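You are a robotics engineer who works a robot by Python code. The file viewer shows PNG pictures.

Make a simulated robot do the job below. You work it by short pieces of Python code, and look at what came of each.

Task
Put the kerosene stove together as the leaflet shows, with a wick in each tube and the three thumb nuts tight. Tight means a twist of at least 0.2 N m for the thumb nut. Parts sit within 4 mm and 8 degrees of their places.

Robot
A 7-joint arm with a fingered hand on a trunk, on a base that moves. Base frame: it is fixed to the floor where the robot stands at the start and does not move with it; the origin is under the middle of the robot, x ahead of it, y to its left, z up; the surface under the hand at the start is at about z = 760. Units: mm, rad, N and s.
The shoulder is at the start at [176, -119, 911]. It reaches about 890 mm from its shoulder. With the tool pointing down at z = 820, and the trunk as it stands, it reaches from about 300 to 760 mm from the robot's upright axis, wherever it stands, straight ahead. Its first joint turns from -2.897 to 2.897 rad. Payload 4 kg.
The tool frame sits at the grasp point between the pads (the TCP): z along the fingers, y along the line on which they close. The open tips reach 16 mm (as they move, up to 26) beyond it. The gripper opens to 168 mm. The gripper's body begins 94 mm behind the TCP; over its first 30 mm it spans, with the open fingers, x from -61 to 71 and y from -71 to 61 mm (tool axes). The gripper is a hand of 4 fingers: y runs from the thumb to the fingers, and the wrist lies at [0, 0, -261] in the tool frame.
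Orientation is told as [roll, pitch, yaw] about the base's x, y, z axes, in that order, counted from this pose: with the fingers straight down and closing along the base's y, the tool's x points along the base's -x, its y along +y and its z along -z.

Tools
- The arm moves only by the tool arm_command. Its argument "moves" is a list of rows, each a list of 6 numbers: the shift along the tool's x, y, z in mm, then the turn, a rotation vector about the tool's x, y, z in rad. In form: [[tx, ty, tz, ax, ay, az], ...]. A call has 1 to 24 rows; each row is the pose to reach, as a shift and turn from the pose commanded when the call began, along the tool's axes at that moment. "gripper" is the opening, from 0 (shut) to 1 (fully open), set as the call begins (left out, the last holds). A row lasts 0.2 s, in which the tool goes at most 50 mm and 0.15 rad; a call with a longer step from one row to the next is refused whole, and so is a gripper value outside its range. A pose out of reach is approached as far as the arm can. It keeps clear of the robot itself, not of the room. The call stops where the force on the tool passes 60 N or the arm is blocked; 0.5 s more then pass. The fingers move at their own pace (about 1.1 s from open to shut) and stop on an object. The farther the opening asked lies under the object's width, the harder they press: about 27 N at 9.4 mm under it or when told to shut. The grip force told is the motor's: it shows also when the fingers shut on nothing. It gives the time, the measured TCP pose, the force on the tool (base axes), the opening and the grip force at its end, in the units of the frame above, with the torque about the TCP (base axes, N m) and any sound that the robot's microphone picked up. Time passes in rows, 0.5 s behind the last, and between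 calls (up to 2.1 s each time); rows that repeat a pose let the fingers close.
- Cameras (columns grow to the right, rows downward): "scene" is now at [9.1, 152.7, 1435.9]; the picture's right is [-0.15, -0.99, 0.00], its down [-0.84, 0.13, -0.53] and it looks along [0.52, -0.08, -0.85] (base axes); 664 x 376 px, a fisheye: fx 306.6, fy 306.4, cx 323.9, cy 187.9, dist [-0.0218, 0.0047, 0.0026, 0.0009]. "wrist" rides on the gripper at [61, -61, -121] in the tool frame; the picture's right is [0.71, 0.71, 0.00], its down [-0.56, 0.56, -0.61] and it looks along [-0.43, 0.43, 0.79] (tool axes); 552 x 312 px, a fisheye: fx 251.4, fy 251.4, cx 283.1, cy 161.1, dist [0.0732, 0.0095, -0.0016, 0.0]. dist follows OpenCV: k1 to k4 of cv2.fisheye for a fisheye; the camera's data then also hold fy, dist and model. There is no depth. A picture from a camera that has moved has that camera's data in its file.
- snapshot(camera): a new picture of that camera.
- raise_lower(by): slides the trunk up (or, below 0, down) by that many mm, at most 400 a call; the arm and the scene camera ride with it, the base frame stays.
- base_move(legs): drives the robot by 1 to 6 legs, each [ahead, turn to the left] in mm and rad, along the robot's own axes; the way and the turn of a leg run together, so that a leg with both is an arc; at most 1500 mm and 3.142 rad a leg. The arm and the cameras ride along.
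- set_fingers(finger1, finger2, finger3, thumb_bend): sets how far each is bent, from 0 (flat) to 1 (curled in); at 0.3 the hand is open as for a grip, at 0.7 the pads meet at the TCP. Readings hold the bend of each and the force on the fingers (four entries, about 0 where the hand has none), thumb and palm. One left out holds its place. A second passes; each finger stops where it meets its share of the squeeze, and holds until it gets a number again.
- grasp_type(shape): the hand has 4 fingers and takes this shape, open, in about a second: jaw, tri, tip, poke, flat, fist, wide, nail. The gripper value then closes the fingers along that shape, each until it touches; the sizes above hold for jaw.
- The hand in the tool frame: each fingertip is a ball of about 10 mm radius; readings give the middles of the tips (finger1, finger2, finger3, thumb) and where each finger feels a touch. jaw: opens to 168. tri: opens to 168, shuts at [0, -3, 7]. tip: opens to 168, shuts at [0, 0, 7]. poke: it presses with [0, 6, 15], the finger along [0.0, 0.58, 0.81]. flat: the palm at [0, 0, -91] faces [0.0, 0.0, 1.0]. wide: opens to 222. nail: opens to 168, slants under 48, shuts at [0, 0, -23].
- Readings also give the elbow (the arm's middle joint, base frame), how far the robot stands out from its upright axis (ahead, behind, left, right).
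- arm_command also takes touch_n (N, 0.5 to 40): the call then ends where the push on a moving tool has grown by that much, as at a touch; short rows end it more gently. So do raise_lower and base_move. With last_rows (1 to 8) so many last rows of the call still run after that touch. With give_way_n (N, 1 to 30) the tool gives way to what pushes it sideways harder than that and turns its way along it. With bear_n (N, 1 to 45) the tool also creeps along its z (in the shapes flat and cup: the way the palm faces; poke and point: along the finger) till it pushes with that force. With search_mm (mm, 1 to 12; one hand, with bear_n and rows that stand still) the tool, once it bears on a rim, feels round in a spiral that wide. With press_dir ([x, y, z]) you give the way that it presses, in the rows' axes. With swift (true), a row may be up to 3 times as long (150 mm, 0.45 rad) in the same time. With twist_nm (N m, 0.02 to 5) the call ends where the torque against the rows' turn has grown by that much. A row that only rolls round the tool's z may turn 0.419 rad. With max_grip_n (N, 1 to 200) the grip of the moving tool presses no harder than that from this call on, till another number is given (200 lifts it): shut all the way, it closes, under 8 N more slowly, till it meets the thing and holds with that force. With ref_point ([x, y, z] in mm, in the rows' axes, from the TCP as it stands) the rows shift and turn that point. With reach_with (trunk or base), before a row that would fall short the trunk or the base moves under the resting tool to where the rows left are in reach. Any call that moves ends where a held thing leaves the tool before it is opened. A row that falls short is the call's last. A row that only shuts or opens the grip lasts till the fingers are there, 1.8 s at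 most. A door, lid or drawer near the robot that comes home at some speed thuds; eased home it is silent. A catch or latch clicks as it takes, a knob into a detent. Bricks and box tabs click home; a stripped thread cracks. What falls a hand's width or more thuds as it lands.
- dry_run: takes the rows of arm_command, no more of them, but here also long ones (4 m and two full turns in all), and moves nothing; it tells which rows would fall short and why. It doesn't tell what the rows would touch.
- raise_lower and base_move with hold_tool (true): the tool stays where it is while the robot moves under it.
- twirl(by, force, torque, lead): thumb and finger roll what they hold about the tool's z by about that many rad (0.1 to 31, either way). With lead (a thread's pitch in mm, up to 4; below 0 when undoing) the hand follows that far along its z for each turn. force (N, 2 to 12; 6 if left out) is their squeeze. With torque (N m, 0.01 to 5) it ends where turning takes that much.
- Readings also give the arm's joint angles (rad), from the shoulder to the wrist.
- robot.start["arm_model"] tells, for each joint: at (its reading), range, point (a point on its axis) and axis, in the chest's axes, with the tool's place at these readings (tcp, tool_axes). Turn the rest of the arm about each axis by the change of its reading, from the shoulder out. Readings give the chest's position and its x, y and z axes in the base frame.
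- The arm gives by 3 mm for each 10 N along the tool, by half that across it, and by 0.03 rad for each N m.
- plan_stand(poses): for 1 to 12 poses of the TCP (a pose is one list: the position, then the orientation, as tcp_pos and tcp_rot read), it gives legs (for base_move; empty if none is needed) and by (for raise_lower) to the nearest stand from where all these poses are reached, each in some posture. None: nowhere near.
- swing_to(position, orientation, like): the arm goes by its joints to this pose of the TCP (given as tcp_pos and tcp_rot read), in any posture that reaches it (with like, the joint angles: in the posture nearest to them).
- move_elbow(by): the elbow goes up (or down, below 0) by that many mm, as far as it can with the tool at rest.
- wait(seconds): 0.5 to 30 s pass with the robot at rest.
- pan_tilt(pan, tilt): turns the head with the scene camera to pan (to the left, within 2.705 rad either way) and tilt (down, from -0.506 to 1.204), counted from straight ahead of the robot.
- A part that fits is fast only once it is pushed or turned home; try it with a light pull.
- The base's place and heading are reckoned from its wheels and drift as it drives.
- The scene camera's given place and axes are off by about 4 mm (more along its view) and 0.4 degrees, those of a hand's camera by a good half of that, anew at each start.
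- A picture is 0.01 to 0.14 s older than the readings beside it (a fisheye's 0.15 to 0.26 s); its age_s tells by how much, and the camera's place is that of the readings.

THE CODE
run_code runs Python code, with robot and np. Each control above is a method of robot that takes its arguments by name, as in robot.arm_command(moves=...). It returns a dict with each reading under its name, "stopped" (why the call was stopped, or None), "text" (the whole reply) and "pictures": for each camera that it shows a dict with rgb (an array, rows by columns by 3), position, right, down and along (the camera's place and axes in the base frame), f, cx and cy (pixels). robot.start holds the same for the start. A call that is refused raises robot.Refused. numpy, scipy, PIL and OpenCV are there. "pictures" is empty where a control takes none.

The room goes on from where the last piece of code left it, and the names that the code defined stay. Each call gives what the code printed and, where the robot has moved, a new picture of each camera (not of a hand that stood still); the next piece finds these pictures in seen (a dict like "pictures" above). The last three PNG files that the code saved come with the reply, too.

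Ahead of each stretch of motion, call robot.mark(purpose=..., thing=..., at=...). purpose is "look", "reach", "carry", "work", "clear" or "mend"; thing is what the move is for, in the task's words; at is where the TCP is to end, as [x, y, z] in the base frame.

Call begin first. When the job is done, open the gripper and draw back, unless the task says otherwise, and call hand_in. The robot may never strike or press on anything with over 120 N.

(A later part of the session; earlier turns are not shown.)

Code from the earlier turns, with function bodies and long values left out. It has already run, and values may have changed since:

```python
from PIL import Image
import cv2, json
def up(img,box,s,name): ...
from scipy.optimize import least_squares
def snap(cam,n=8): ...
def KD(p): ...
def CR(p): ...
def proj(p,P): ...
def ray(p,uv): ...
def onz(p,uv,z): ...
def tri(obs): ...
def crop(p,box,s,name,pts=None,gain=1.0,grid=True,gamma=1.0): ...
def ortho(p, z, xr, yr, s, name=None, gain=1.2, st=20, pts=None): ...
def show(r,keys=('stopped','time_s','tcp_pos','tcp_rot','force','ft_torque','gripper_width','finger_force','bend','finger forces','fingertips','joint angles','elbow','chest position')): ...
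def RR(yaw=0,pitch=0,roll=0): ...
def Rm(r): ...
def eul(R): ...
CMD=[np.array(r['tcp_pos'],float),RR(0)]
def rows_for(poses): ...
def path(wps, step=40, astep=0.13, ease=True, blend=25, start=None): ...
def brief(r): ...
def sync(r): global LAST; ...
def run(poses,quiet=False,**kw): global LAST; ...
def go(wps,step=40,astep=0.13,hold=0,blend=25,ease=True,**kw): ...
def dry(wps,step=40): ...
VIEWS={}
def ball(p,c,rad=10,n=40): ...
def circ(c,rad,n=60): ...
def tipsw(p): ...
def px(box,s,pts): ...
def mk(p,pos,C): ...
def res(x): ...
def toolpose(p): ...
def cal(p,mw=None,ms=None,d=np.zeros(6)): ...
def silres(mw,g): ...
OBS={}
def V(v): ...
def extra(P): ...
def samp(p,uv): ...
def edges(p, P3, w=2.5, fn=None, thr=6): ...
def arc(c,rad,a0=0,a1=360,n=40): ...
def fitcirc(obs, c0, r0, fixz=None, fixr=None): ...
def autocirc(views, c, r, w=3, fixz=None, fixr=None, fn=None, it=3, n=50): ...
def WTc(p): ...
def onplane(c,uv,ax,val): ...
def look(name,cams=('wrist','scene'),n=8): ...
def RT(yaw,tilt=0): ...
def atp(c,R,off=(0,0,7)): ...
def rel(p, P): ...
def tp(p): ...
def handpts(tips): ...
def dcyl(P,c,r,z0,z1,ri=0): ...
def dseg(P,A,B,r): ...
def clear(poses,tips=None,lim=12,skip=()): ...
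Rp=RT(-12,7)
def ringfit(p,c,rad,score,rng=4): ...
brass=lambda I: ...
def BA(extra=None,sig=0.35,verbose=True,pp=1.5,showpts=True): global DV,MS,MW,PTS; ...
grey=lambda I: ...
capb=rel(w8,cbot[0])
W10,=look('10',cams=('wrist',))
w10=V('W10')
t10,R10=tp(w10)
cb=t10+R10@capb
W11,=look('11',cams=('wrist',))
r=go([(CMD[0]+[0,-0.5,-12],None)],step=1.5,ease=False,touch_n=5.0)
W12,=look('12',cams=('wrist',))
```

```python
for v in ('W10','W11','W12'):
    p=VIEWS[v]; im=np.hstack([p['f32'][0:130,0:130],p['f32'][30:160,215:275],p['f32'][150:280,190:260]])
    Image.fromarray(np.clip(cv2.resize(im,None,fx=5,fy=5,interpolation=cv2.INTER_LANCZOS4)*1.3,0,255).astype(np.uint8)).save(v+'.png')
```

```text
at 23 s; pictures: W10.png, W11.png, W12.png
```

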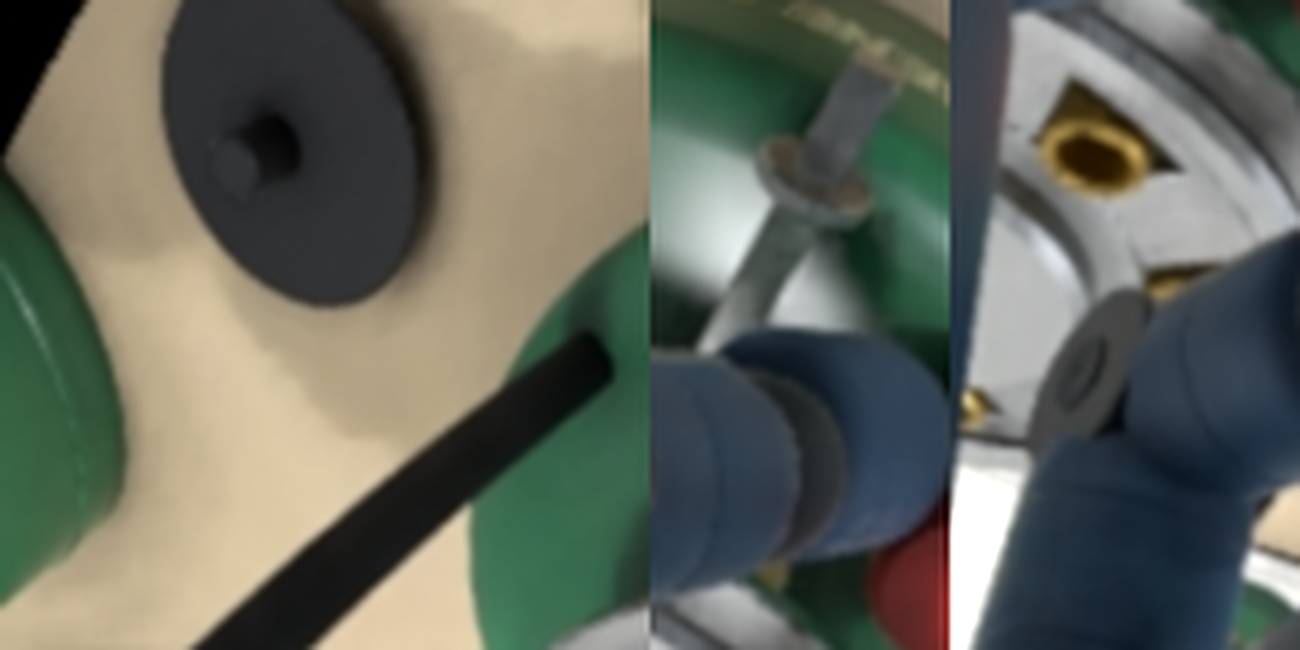

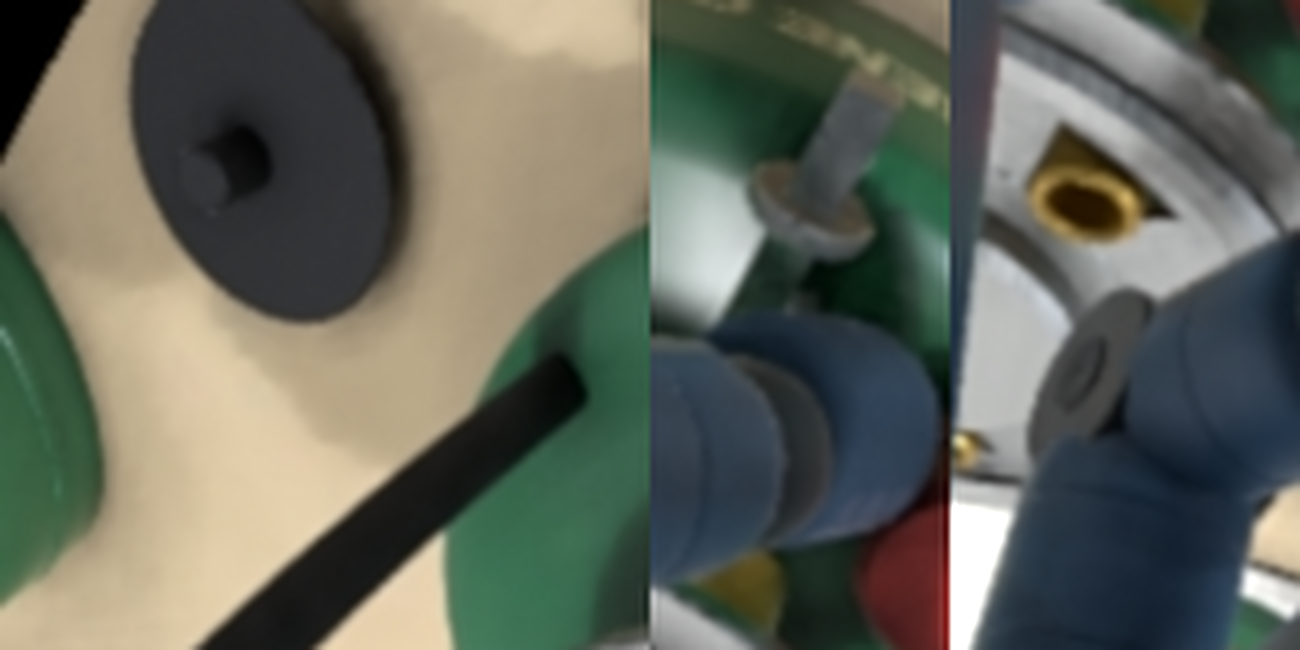

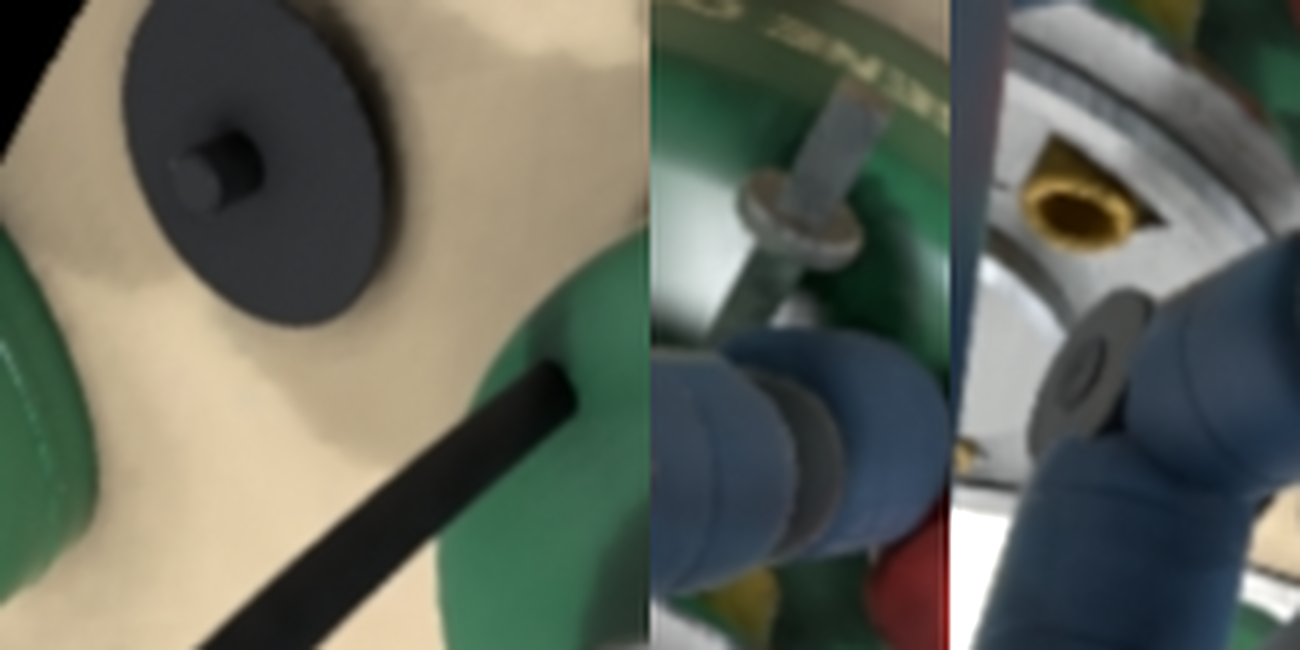

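```python
OBS['rodcol']={'W8':(256.4,51.2),'W10':(248.2,64.8),'W11':(247.6,70),'W12':(245.2,72)}
OBS['rodend']={'W8':(266,34),'W10':(260.2,43.6),'W11':(260.2,46.8),'W12':(257.8,48.8)}
for v,sk in (('W10',(46.2,33)),('W11',(40.2,35.6)),('W12',(38.4,36.2))):
    OBS['spreadknob'][v]=sk
    u,s_=ringfit(V(v),PTS['t4'],6.2,brass,7); OBS['t4'][v]=tuple(u); print(v,u,s_)
ex0=extra
def extra(P): return np.r_[ex0(P),(P['rodcol'][2]-844)/1,(P['rodend'][2]-P['rodcol'][2])/.2]
BA(extra)
red=lambda I:I[...,0]-I[...,1]
for v in ('W10','W11','W12'):
    w=V(v); t,R=tp(w); c=t+R@np.array([0,2.5,7.8])
    a_=autocirc([(w,-60,130)],c+[0,0,6],14.7,w=4,fixr=14.7,fixz=c[2]+6,fn=red); b_=autocirc([(w,150,250)],c+[0,0,-11.5],14.7,w=4,fixr=14.7,fixz=c[2]-11.5,fn=red)
    print(v,t,'top',a_[0],'bot',b_[0])
```

```text
W10 [218.21 181.83] 112.61515808105469
W11 [216.61 191.12] 112.48062133789062
W12 [214.79 193.09] 106.7036361694336
MW [-0.33  1.86  1.19] [-0.14  0.15  0.01] MS [-2.67 -2.04 -7.88] [-0.21  0.71 -0.4 ] g [98.22  6.39 12.26]
S0 d [0.   0.04 0.06] [-0.01  0.    0.  ]  rms 0.21 []
W0 d [-1.13  0.42  0.65] [ 0.05 -0.01 -0.02]  rms 0.18 []
W10 d [ 0.96 -0.91 -0.58] [-0.    0.02 -0.02] ('true-cmd', array([ 0.25, -0.11, -0.41])) rms 0.12 []
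W11 d [ 2.83 -1.82  0.03] [ 0.    0.03 -0.02] ('true-cmd', array([ 1.92, -0.93,  1.01])) rms 0.2 []
W12 d [ 2.3  -1.22 -0.37] [0.02 0.   0.04] ('true-cmd', array([ 0.64, -1.55,  0.04])) rms 0.12 []
W4 d [2.9  0.16 0.29] [ 0.07 -0.01 -0.04] ('true-cmd', array([-1.23,  1.07, -2.16])) rms 0.21 []
W5 d [0.18 0.36 0.89] [ 0.02 -0.03  0.07] ('true-cmd', array([-2.2 , -0.12, -0.12])) rms 0.08 []
W8 d [ 0.54 -0.3   0.58] [-0.12  0.    0.  ] ('true-cmd', array([-3.73,  2.03, -0.35])) rms 0.26 []
{'cap': [487.8, -55.3, 779.5], 'nutB': [580.4, 83.2, 786.9], 'nutA': [601.9, 135.8, 786.8], 'nutC': [552.2, 232.8, 786.7], 'spreadknob': [367.1, -79.1, 784.7], 'h1': [651.7, -30.7, 766.5], 'h2': [660.4, -203.0, 766.5], 'h3': [804.9, -109.3, 766.5], 'burner': [384.2, 117.5, 871.5], 'postR': [339.2, 29.9, 927.4], 'postF': [484.0, 122.6, 927.9], 'leafcorner': [647.6, 43.7, 768.8], 't0': [426.8, 102.0, 866.3], 't1': [403.3, 77.5, 866.3], 't2': [369.6, 76.5, 866.3], 't3': [344.3, 99.7, 866.2], 't4': [343.1, 133.6, 866.5], 't5': [366.5, 158.9, 866.3], 't6': [400.4, 159.9, 866.4], 't7': [425.8, 136.9, 866.1], 'neck': [301.2, 156.3, 837.3], 'rodcol': [274.3, 114.2, 840.1], 'rodend': [259.9, 113.5, 840.0]}
W10 [299.51 153.79 860.06] top [300.97 156.57 858.32] bot [300.36 156.3  840.82]
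W11 [300.92 152.97 851.51] top [302.35 154.21 849.77] bot [301.54 153.49 832.27]
W12 [299.84 153.55 850.24] top [302.53 156.53 848.5 ] bot [301.54 155.47 831.  ]
at 23 s; pictures: none, as the robot has not moved
```

```python
robot.mark(purpose='clear',thing='filler cap',at=[299,155,850])
r=robot.set_fingers(finger2=0.59,thumb_bend=0.648); LAST=r; brief(r); print(r['bend'],r['fingertips'])
W13,=look('13',cams=('wrist',))
crop(W13,(200,50,350,180),8,'b.png',gain=1.4)
```

```text
t=24.4 stop=None pos=[298.8, 154.1, 848.0] rot=[  0.   -6.9 -12. ] F=[-0.7, 0.1, -1.0] T=[-0.04, 0.03, 0.03] w=112.1 gf=0.1 ff=[0.1, 0.1, 0.1, 0.1, 0.0, 0.0] | mean force=[-0.04, 0.76, 0.62]
[0.05, 0.59, 1.0, 0.65] [[124.3, -0.3, -12.7], [-0.2, 32.2, 7.5], [22.7, -1.3, -52.1], [0.2, -21.5, 7.9]]
13 cmd [299.2 155.1 850.2] read [298.8 154.1 848. ] cam [297.25 154.01 848.56] [ -0.02  -6.88 -12.07]
at 24 s; pictures: scene, wrist, b.png
```

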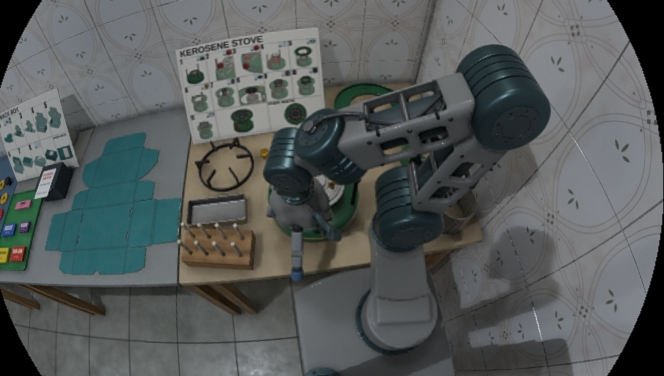

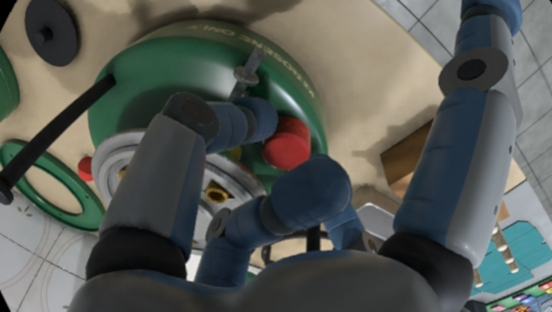

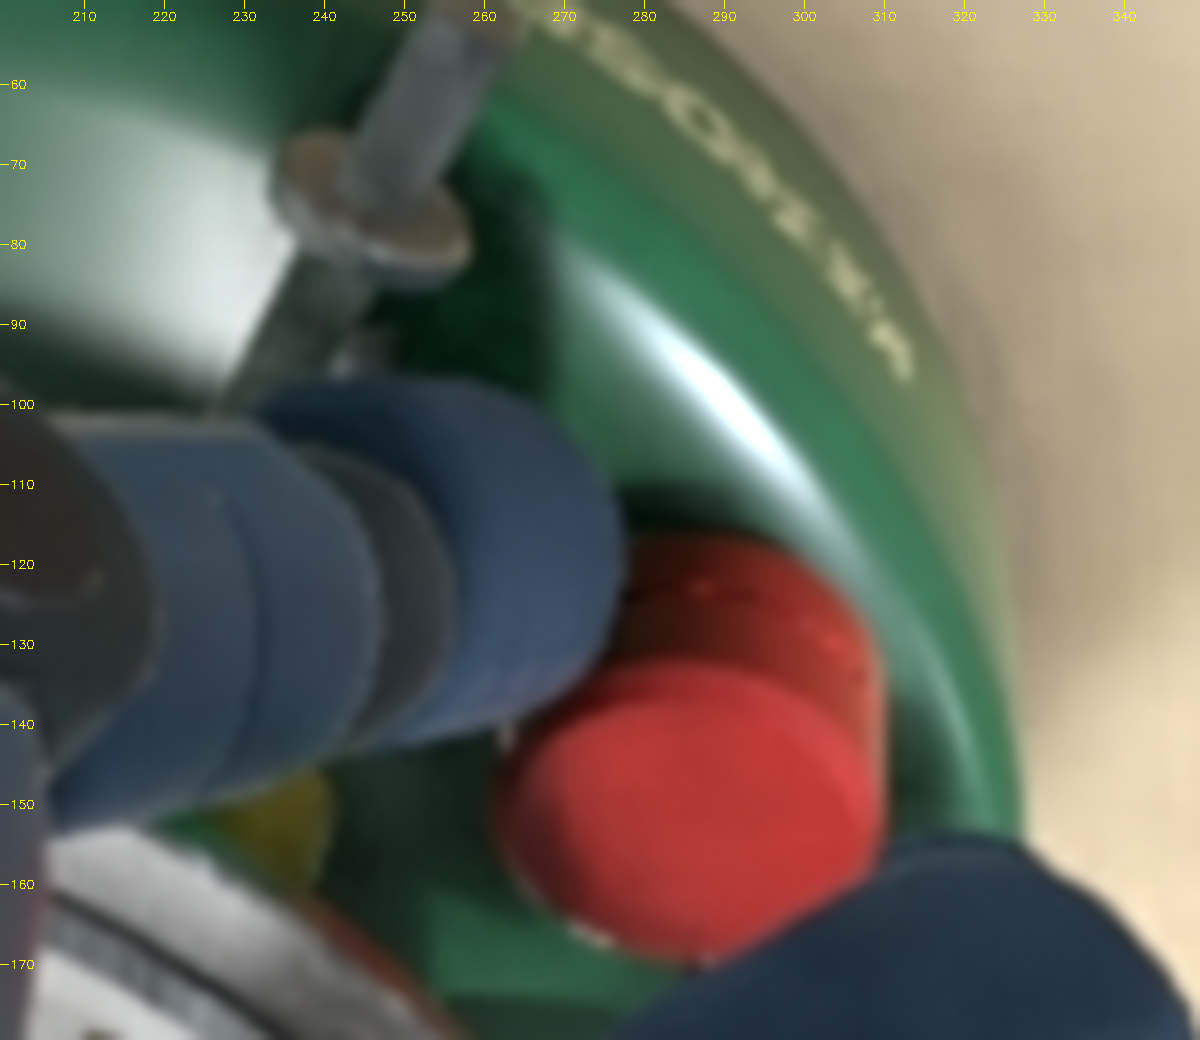

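```python
robot.mark(purpose='clear',thing='filler cap',at=[297,155,905])
r=go([(CMD[0]+[-1,-1,12],None),(CMD[0]+[-4,0,55],None)],step=25,blend=5,hold=2)
W14,S14=look('14',n=12)
w14=V('W14')
crop(W14,(200,20,350,150),8,'b.png',gain=1.4,pts=proj(w14,np.vstack([circ([301.2,156.3,841],14.7)])))
```

```text
t=25.8 stop=None pos=[296.0, 153.4, 903.8] rot=[  0.1  -6.9 -12. ] F=[-0.4, 0.1, -0.1] T=[0.01, -0.01, -0.02] w=112.5 gf=0.1 ff=[0.0, 0.0, 0.0, 0.0, 0.0, 0.1] | mean force=[0.38, -0.04, 0.36] | joints allow a turn about the tool's z of=[3.142, -2.793]
   cmd-meas [-0.8  1.7  1.4] q [0.319, -1.768, -0.344, 2.372, 0.274, 1.108, -0.159] elbow [208.5, -103.5, 1255.9] chest z 996.8
14 cmd [295.2 155.1 905.2] read [296.  153.4 903.8] cam [294.14 152.51 904.38] [ -0.04  -6.83 -11.93]
at 26 s; pictures: scene, wrist, b.png
```

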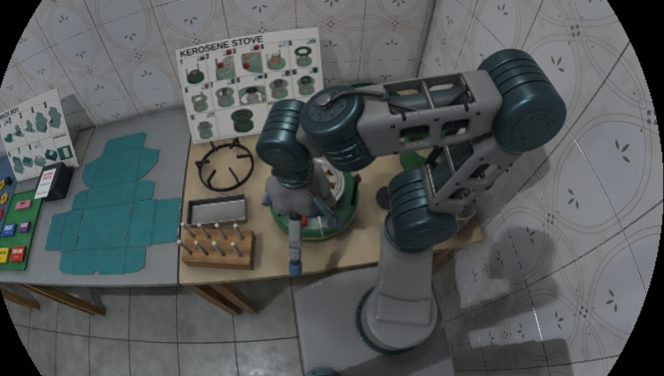

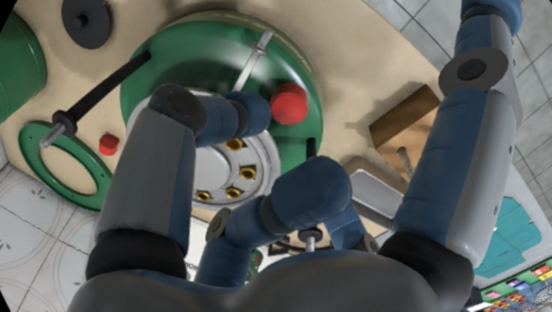

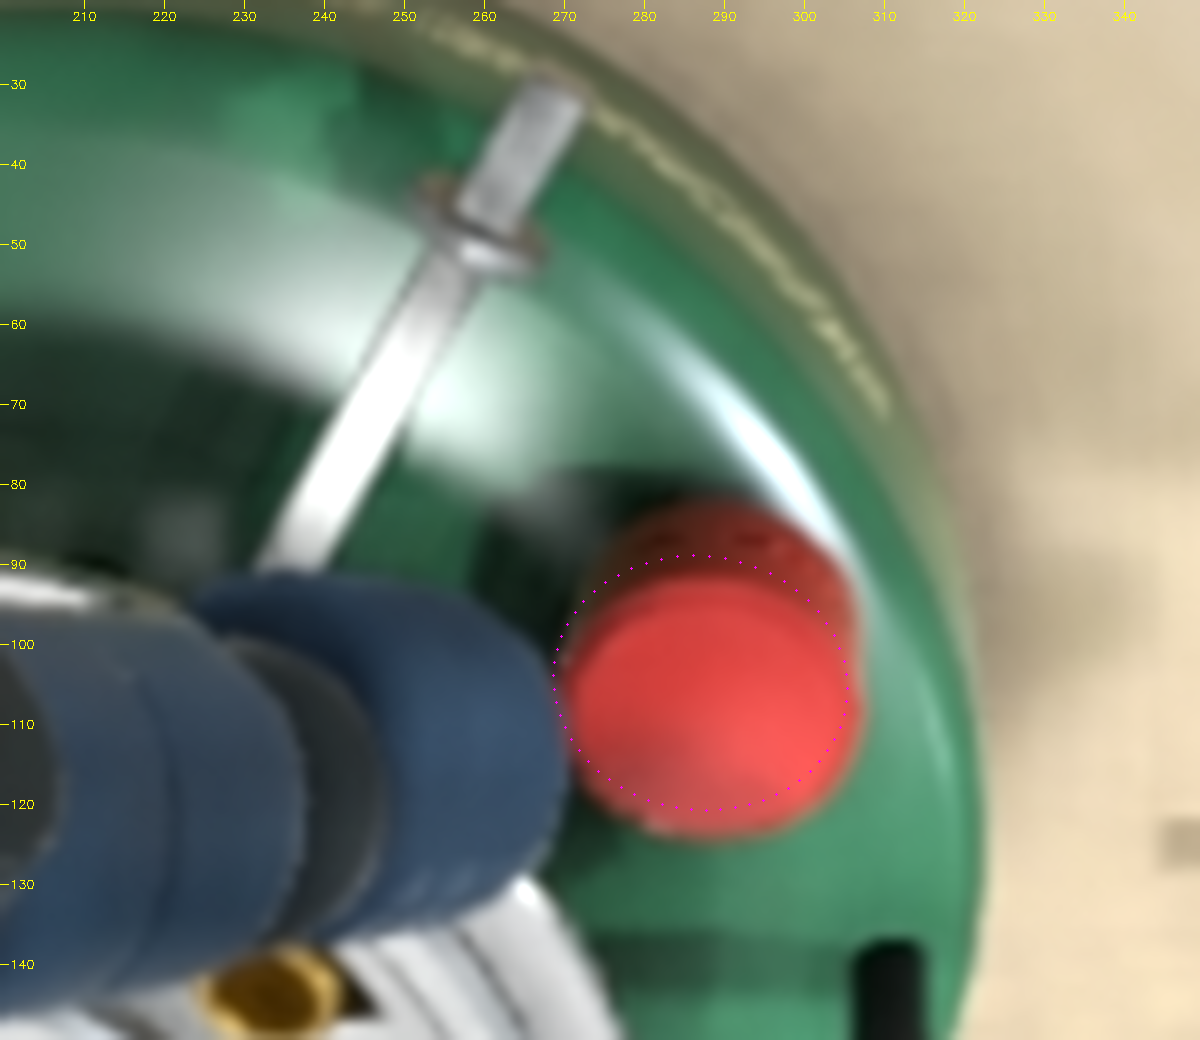

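```python
def tubes(v,ks=range(8),rng=6,thr=85):
    out={}
    for k in ks:
        u,s_=ringfit(V(v),PTS['t%d'%k],6.2,brass,rng)
        if s_>thr: out['t%d'%k]=tuple(np.round(u,2))
    return out
def reg(v,obs,sz=1.0,sxy=4.,show=True):
    p=VIEWS[v]; ks=list(obs); X=np.array([PTS[k] for k in ks]); U=np.array([obs[k] for k in ks],float); sc=np.array([1,1,1,1e-3,1e-3,1e-3])
    def rs(x): return np.r_[((proj(cal(p,d=x*sc),X)-U)/.35).ravel(),x/np.array([sxy,sxy,sz,1.5,1.5,1.5])]
    s=least_squares(rs,np.zeros(6),loss='soft_l1',f_scale=2); DV[v]=s.x*sc
    if show: print(v,'d',s.x,'tool',tp(V(v))[0],'true-cmd',tp(V(v))[0]-p['cmd'],'res',dict(zip(ks,np.round(s.fun[:2*len(ks)].reshape(-1,2)*.35,1).tolist())))
    return V(v)
o=tubes('W14',(4,5,6,7)); o['rodcol']=(259.6,47.3); o['rodend']=(269.3,30.6); print(o)
w14=reg('W14',o)
for z in (841,843,845,847,849):
    a_=autocirc([(w14,-60,130)],[301.2,156.3,z],14.7,w=4,fixr=14.7,fixz=z,fn=red); b_=autocirc([(w14,150,250)],[301.2,156.3,z-17.5],14.7,w=4,fixr=14.7,fixz=z-17.5,fn=red)
    print(z,a_[0],a_[2],b_[0])
print(autocirc([(w14,-90,160)],[301.2,156.3,845],14.7,w=3,fixr=14.7,fn=red))
crop(W14,(0,0,552,312),2.6,'a.png',gain=1.2,pts=proj(w14,np.array([PTS[k] for k in PTS])))
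crop(S14,(260,150,360,250),10,'b.png',gain=1.4,pts=proj(V('S14'),circ([301.2,156.3,841],14.7)))
```

```text
{'t4': (np.float64(233.18), np.float64(144.45)), 't5': (np.float64(247.09), np.float64(173.62)), 't6': (np.float64(232.44), np.float64(193.52)), 't7': (np.float64(202.29), np.float64(196.21)), 'rodcol': (259.6, 47.3), 'rodend': (269.3, 30.6)}
W14 d [ 1.59  0.05 -0.15  0.16 -0.05  0.36] tool [295.73 152.56 904.22] true-cmd [ 0.53 -2.54 -0.98] res {'t4': [-0.6, -0.6], 't5': [0.1, 0.2], 't6': [0.0, 0.1], 't7': [0.3, 0.1], 'rodcol': [0.0, 0.2], 'rodend': [0.1, -0.1]}
841 [305.23 159.23 841.  ] 0.1912173328911336 [304.32 157.93 823.5 ]
843 [303.94 158.56 843.  ] 0.18444814213441063 [303.49 157.53 825.5 ]
845 [302.68 157.86 845.  ] 0.17642289574207026 [302.67 157.09 827.5 ]
847 [301.47 157.14 847.  ] 0.1949111570093529 [301.86 156.66 829.5 ]
849 [300.29 156.4  849.  ] 0.1940508991084501 [301.04 156.23 831.5 ]
(array([301.56, 157.31, 846.67]), 14.7, np.float64(0.19856759368130592), 50)
at 26 s; pictures: a.png, b.png
```

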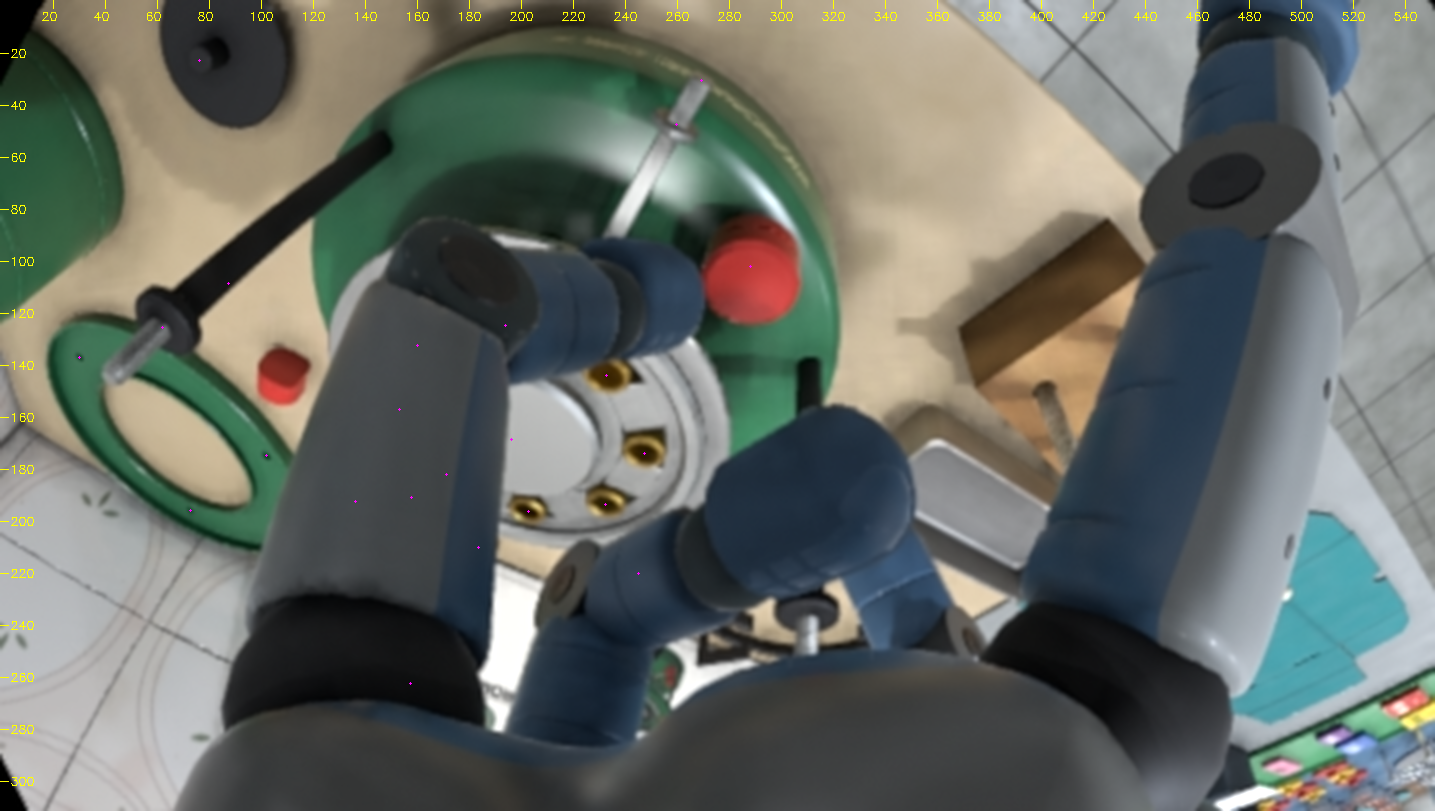

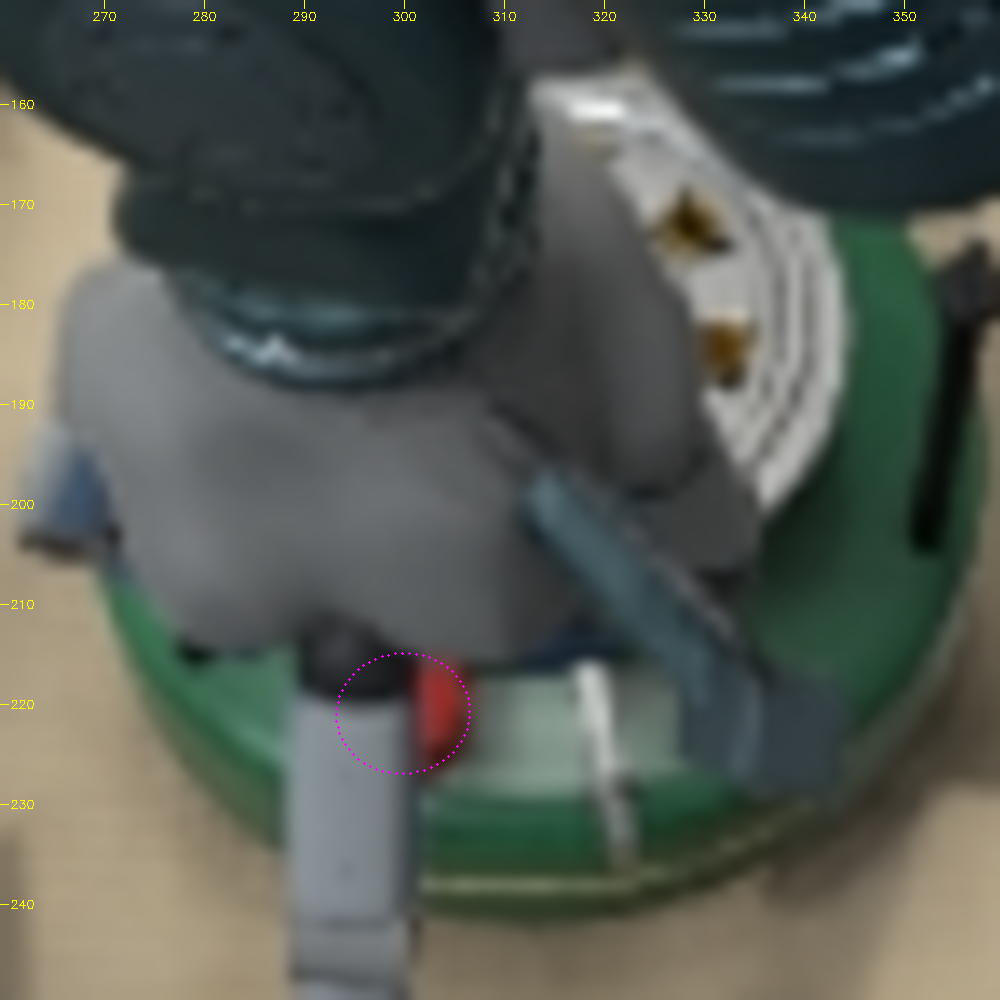

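```python
robot.mark(purpose='work',thing='filler cap',at=[300,157,860])
r=robot.set_fingers(finger2=0.71,thumb_bend=0.70); LAST=r; brief(r); print(r['bend'],r['fingertips'])
print(dry([((300.3,157,872),Rp),((300.3,157,852),Rp)]))
r=go([((300.3,157.0,872),Rp)],step=14,hold=2); print(r['bend'],r['fingertips'])
W15,=look('15',cams=('wrist',))
w15=reg('W15',tubes('W15',(4,5,6,7)))
crop(W15,(180,40,360,220),6,'b.png',gain=1.4,pts=proj(w15,np.vstack([circ([301.4,156.8,847],14.7)])))
```

```text
t=27.1 stop=None pos=[296.0, 153.5, 903.6] rot=[  0.1  -6.9 -12. ] F=[-0.9, 1.2, 0.3] T=[0.0, 0.01, 0.0] w=111.0 gf=0.0 ff=[0.0, 0.1, 0.1, 0.0, 0.0, 0.0] | mean force=[0.07, 0.23, 0.05]
[0.05, 0.7, 1.0, 0.7] [[124.3, -0.3, -12.7], [-0.4, 8.8, 5.8], [22.7, -1.3, -52.1], [0.6, -9.8, 7.7]]
every row is in reach
fingertips at the last pose, as now bent (base frame): [[178.0, 183.0, 849.0], [303.0, 165.0, 845.0], [272.0, 163.0, 900.0], [299.0, 147.0, 844.0]]
t=28.6 stop=None pos=[299.5, 156.7, 870.3] rot=[ -0.1  -6.9 -12. ] F=[-1.3, 0.8, -0.5] T=[-0.01, 0.0, 0.02] w=111.0 gf=0.0 ff=[0.0, 0.0, 0.1, 0.0, 0.1, 0.0] | mean force=[0.12, 0.26, -0.2] | joints allow a turn about the tool's z of=[3.316, -2.793]
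   cmd-meas [0.8 0.3 1.7] q [0.419, -1.815, -0.206, 2.381, 0.215, 0.963, -0.141] elbow [207.2, -88.9, 1262.0] chest z 997.2
[0.05, 0.71, 1.0, 0.7] [[124.3, -0.3, -12.7], [-0.1, 8.5, 6.2], [22.7, -1.3, -52.1], [0.6, -9.8, 7.7]]
15 cmd [300.3 157.  872. ] read [299.5 156.7 870.3] cam [298.94 155.51 870.92] [ -0.07  -6.97 -11.98]
W15 d [-0.51 -1.56  1.35  0.03 -0.19  0.36] tool [298.42 153.95 872.27] true-cmd [-1.88 -3.05  0.27] res {'t4': [-0.7, -0.2], 't5': [0.8, 0.3]}
at 29 s; pictures: scene, wrist, b.png
```

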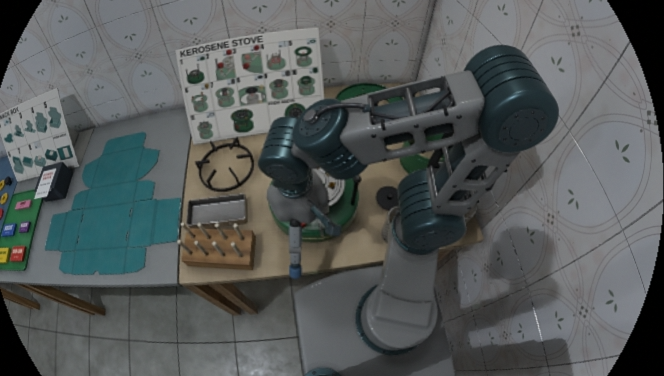

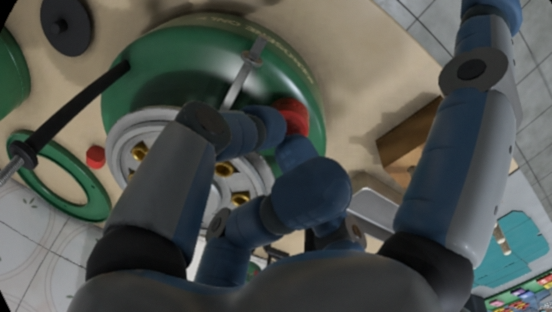

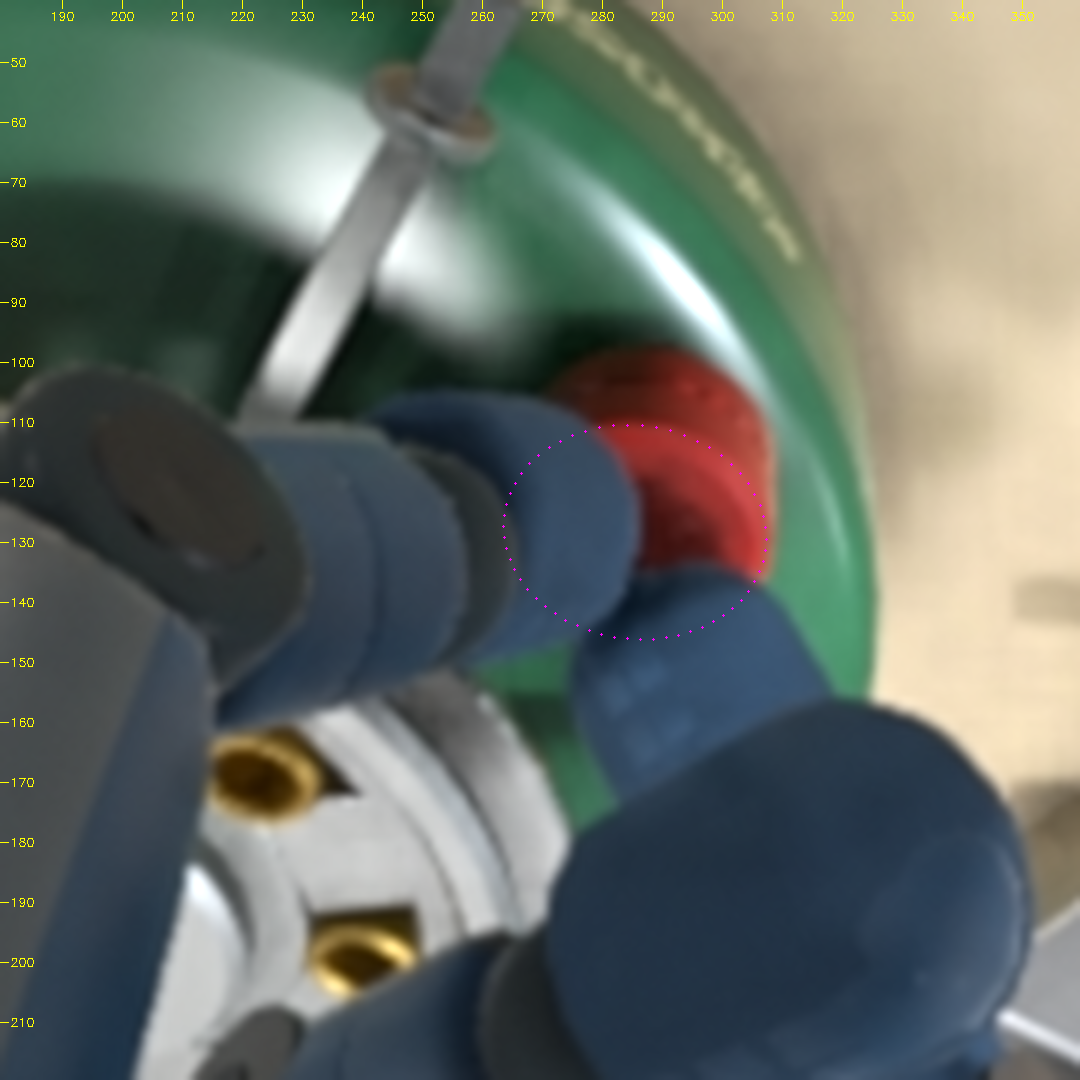

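```python
p0=CMD[0].copy()
ps=[(p0+[1.2,3,-2.5],Rp)]+[(p0+[1.2,3,-2.5-1.5*i],Rp) for i in range(1,14)]
r=run(ps,touch_n=15); print(r['text'])
W16,=look('16',cams=('wrist',))
crop(W16,(180,40,360,220),6,'b.png',gain=1.4)
```

```text
t=31.1 stop=stopped in row 10: the force on the tool changed by as much as was asked; the commanded pose now lies on the row's line, as far along as the tool got pos=[300.5, 161.2, 863.6] rot=[ -0.1  -6.9 -11.9] F=[0.3, -0.4, 2.9] T=[0.0, 0.02, 0.01] w=111.2 gf=1.0 ff=[0.0, 0.1, 0.1, 0.0, 2.2, 0.1] | touch=[None, None, None, [3.5, -12.2, 18.1]] | joints allow a turn about the tool's z of=[3.142, -2.793] | heard=snap | stopped in row 10=the force on the tool changed by as much as was asked; the commanded pose now lies on the row's line, as far along as the tool got
   cmd-meas [0. 0. 0.] q [0.407, -1.799, -0.18, 2.382, 0.206, 0.935, -0.136] elbow [211.6, -76.2, 1260.2] chest z 997.0
time_s: 31.1
tcp_pos: [300.5, 161.2, 863.6]
tcp_rot: [-0.002, -0.121, -0.207]
force: [0.3, -0.4, 2.9]
ft_torque: [0.0, 0.02, 0.01]
gripper_width: 111.2
finger_force: 1.0
shape: fingers
bend: [0.05, 0.71, 1.0, 0.69]
finger forces: [0.0, 0.1, 0.1, 0.0, 2.2, 0.1]
fingertips: [[124.3, -0.3, -12.7], [-0.1, 8.5, 6.2], [22.7, -1.3, -52.1], [0.2, -11.9, 7.2]]
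touch: [-, -, -, [3.5, -12.2, 18.1]]
joint angles: [0.407, -1.799, -0.18, 2.382, 0.206, 0.935, -0.136]
elbow: [211.6, -76.2, 1260.2]
joints allow a turn about the tool's z of: [3.142, -2.793]
trunk travel left (down, up): [-481.0, 109.0]
robot x, y, heading: [-0.7, 4.6, 0.001]
stands out: [348.0, 255.0, 267.0, 267.0]
chest position: [0.7, 0.3, 997.0]
chest axes: [[1.0, 0.0002, 0.0001], [-0.0002, 1.0, -0.0001], [-0.0001, 0.0001, 1.0]]
head pan, tilt: [-0.148, 1.012]
heard: snap
stopped in row 10: the force on the tool changed by as much as was asked; the commanded pose now lies on the row's line, as far along as the tool got
16 cmd [300.5 161.2 863.6] read [300.5 161.2 863.6] cam [300.06 159.86 861.74] [ -0.24  -6.97 -11.97]
at 31 s; pictures: scene, wrist, b.png
```

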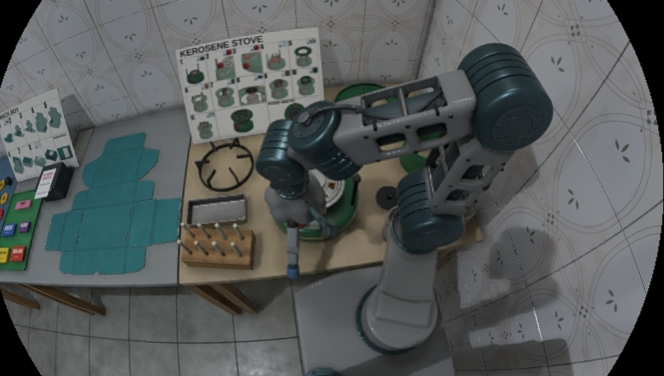

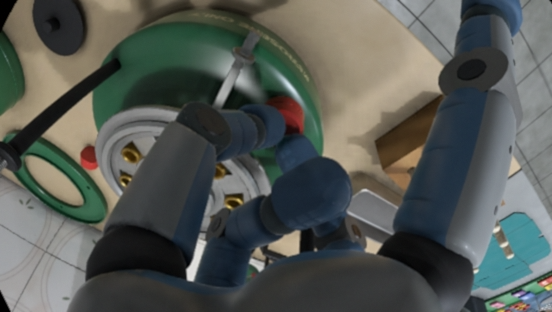

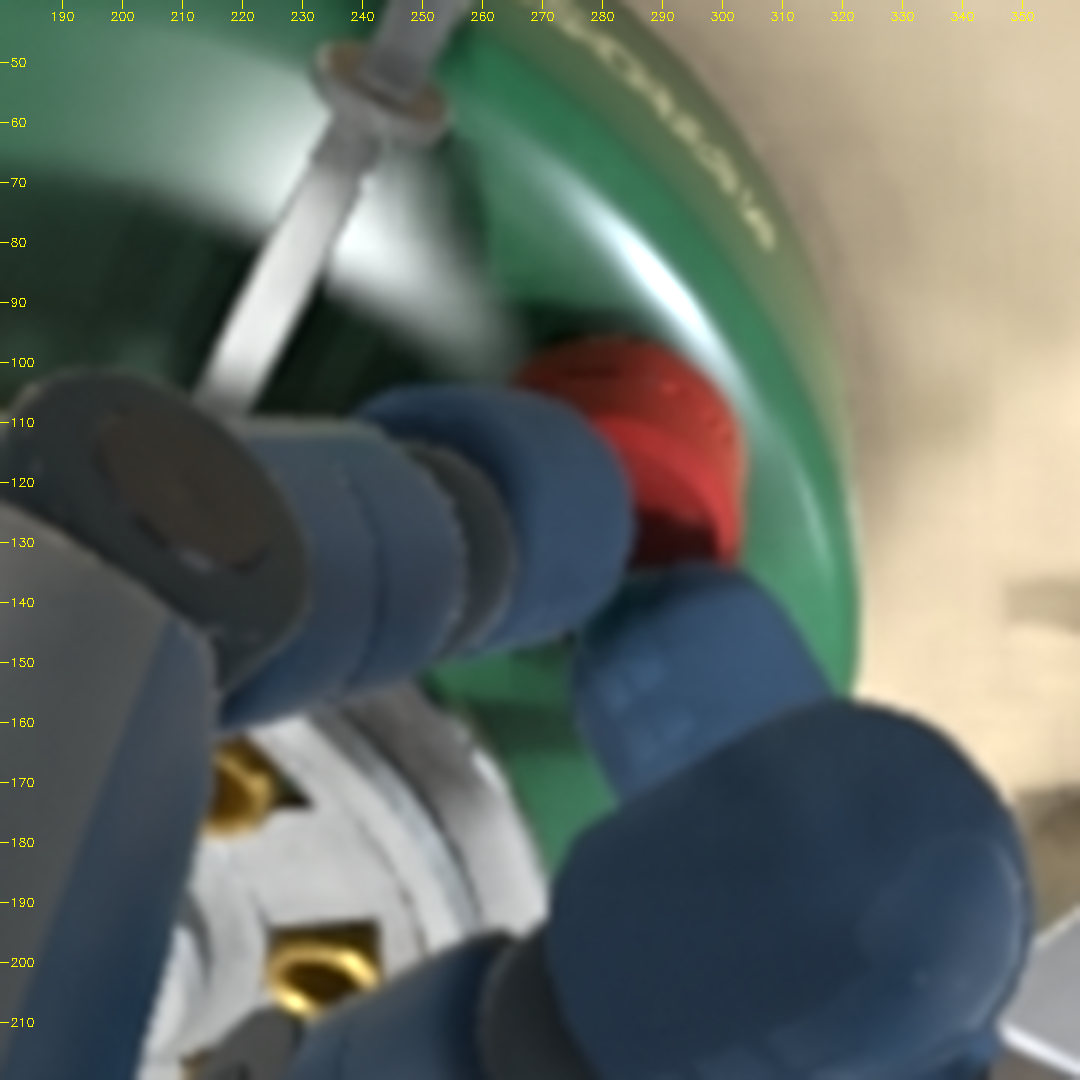

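```python
robot.mark(purpose='clear',thing='filler cap',at=[300,150,1000])
wps=[(CMD[0]+[-4,-3,40],None),((300,145,1000),RT(-5,7))]
print(clear(path(wps,8,blend=10),lim=20))
r=go(wps,step=40,blend=10,hold=1)
W17,S17=look('17',n=10)
print(dry([((245,113,848),RT(2,7))]))
print(robot.plan_stand(poses=[[240,113,848,0,-0.12,0],[280,-62,840,0,0,0],[610,-110,780,0,0,0],[600,135,790,0,0,0],[550,355,790,0,0,0]])['text'])
crop(W17,(0,0,552,312),2.6,'a.png',gain=1.2,pts=proj(V('W17'),np.array([PTS[k] for k in PTS])))
```

```text
{'deck': (7.0, 'f4dist', [300.0, 161.0, 867.0]), 'postL': (8.9, 'f2dist', [298.0, 159.0, 891.0])}
t=32.7 stop=None pos=[300.1, 143.7, 1000.6] rot=[ 0.1 -6.9 -4.9] F=[0.1, -0.5, -0.1] T=[0.05, 0.0, -0.01] w=111.1 gf=0.1 ff=[0.1, 0.1, 0.1, 0.1, 0.0, 0.0] | joints allow a turn about the tool's z of=[4.014, -2.269]
   cmd-meas [-0.1  1.3 -0.6] q [0.396, -1.958, -0.34, 2.039, 0.806, 1.403, -0.721] elbow [212.1, -119.1, 1255.6] chest z 997.2
17 cmd [ 300.  145. 1000.] read [ 300.1  143.7 1000.6] cam [300.57 143.95 998.98] [-0.07 -6.94 -5.08]
every row is in reach
fingertips at the last pose, as now bent (base frame): [[121.0, 108.0, 844.0], [246.0, 120.0, 841.0], [217.0, 111.0, 895.0], [247.0, 102.0, 840.0]]
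legs: [[0.0, -1.571], [-150.0, 0.0], [0.0, 1.571]]
by: -100.0
at 33 s; pictures: scene, wrist, a.png
```

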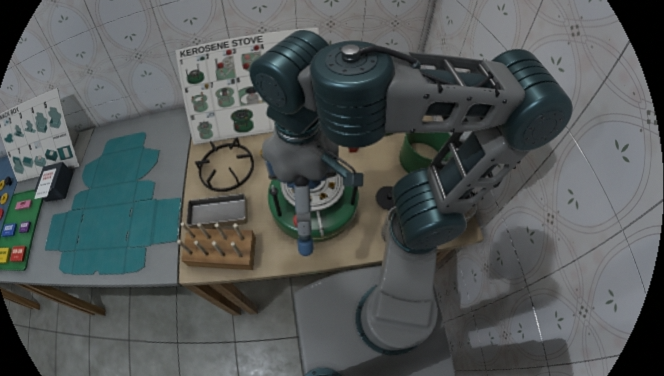

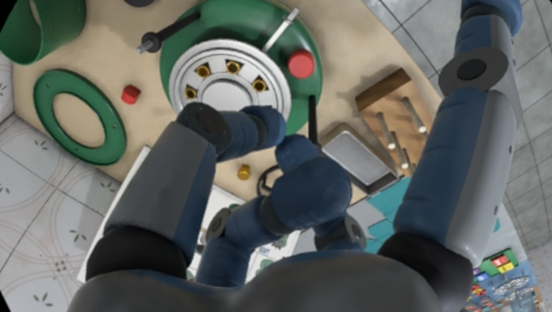

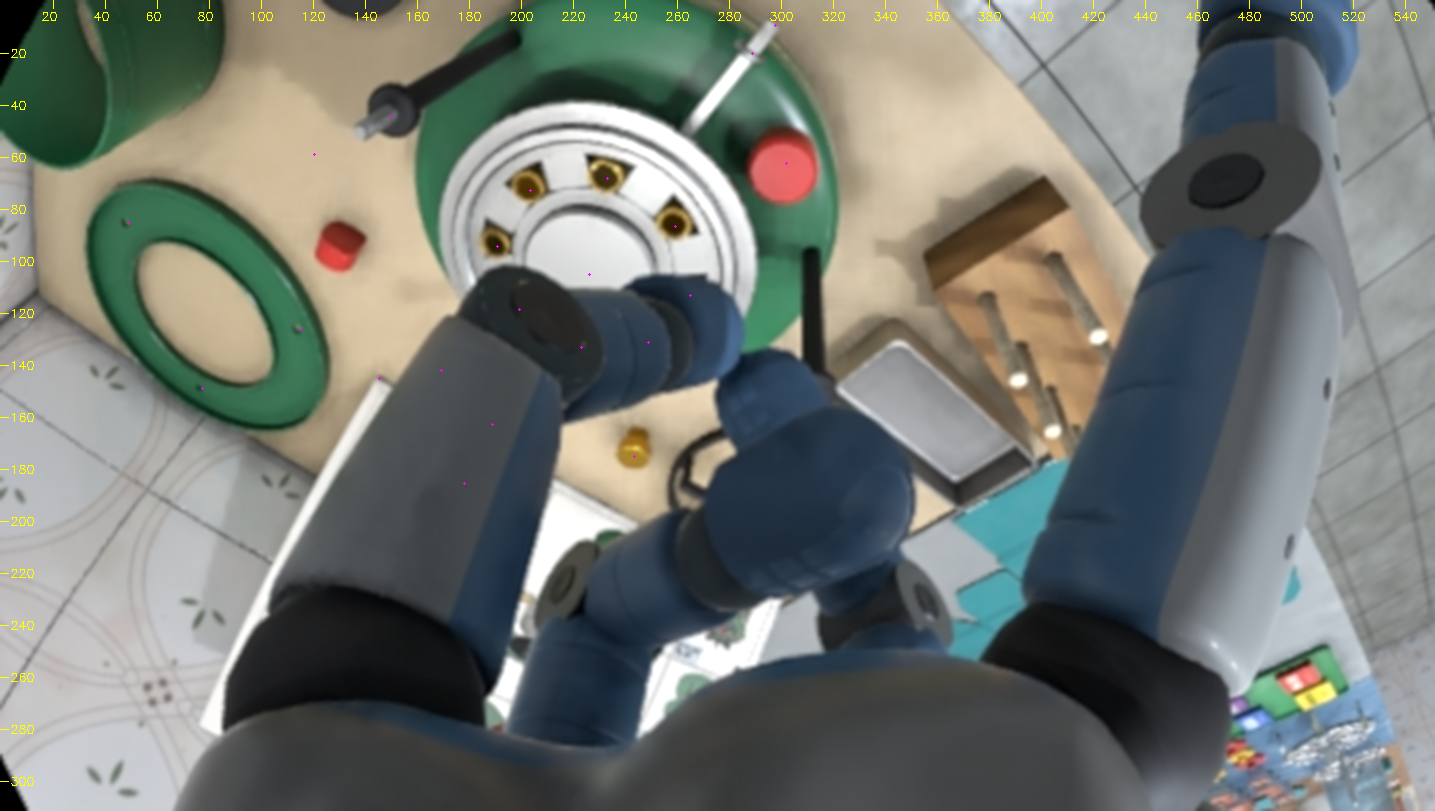

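```python
robot.mark(purpose='reach',thing='wick knob',at=[545,-15,782])
r=robot.base_move(legs=[[-80,0]],hold_tool=True); LAST=r; print(r['text'])
r=robot.set_fingers(finger2=0.585,thumb_bend=0.585); LAST=r
def getcmd():
    d=robot.dry_run(moves=[[0,0,0,0,0,0]]); T=np.array(d['fingertips at the last pose, as now bent (base frame)']); return (T-np.array(LAST['fingertips'])@CMD[1].T).mean(0)
print(getcmd(),CMD[0],r['tcp_pos'],r['fingertips'])
W18,S18=look('18',n=12)
crop(W18,(0,0,552,312),2.6,'a.png',gain=1.2,pts=proj(V('W18'),np.array([PTS[k] for k in PTS])))
crop(S18,(160,40,500,260),4,'b.png',gain=1.3,pts=proj(V('S18'),np.array([PTS[k] for k in PTS])))
```

```text
time_s: 35.0
tcp_pos: [303.1, 145.5, 998.0]
tcp_rot: [-0.001, -0.123, -0.086]
force: [0.4, -0.4, -0.1]
ft_torque: [0.0, 0.01, 0.05]
gripper_width: 111.1
finger_force: 0.1
shape: fingers
bend: [0.05, 0.71, 1.0, 0.7]
finger forces: [0.0, 0.0, 0.0, 0.0, 0.1, 0.0]
fingertips: [[124.3, -0.3, -12.7], [-0.1, 8.5, 6.2], [22.7, -1.3, -52.1], [0.2, -10.1, 6.9]]
joint angles: [0.44, -1.606, -0.213, 1.923, 0.585, 1.36, -0.895]
elbow: [122.7, -88.4, 1264.0]
trunk travel left (down, up): [-481.0, 109.0]
robot x, y, heading: [-81.9, -0.7, 0.008]
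stands out: [428.0, 255.0, 267.0, 267.0]
chest position: [-77.8, 1.1, 996.0]
chest axes: [[1.0, 0.0011, -0.0002], [-0.0011, 1.0, 0.0], [0.0002, 0.0, 1.0]]
head pan, tilt: [-0.148, 1.012]
[302.21 146.21 999.22] [ 300.  145. 1000.] [302.8, 145.5, 998.1] [[124.3, -0.3, -12.7], [0.5, 31.6, 5.7], [22.7, -1.3, -52.1], [-0.7, -35.1, 7.7]]
18 cmd [ 300.  145. 1000.] read [302.8 145.5 998.1] cam [300.55 145.35 999.39] [-0.19 -7.04 -4.95]
at 36 s; pictures: scene, wrist, a.png, b.png
```

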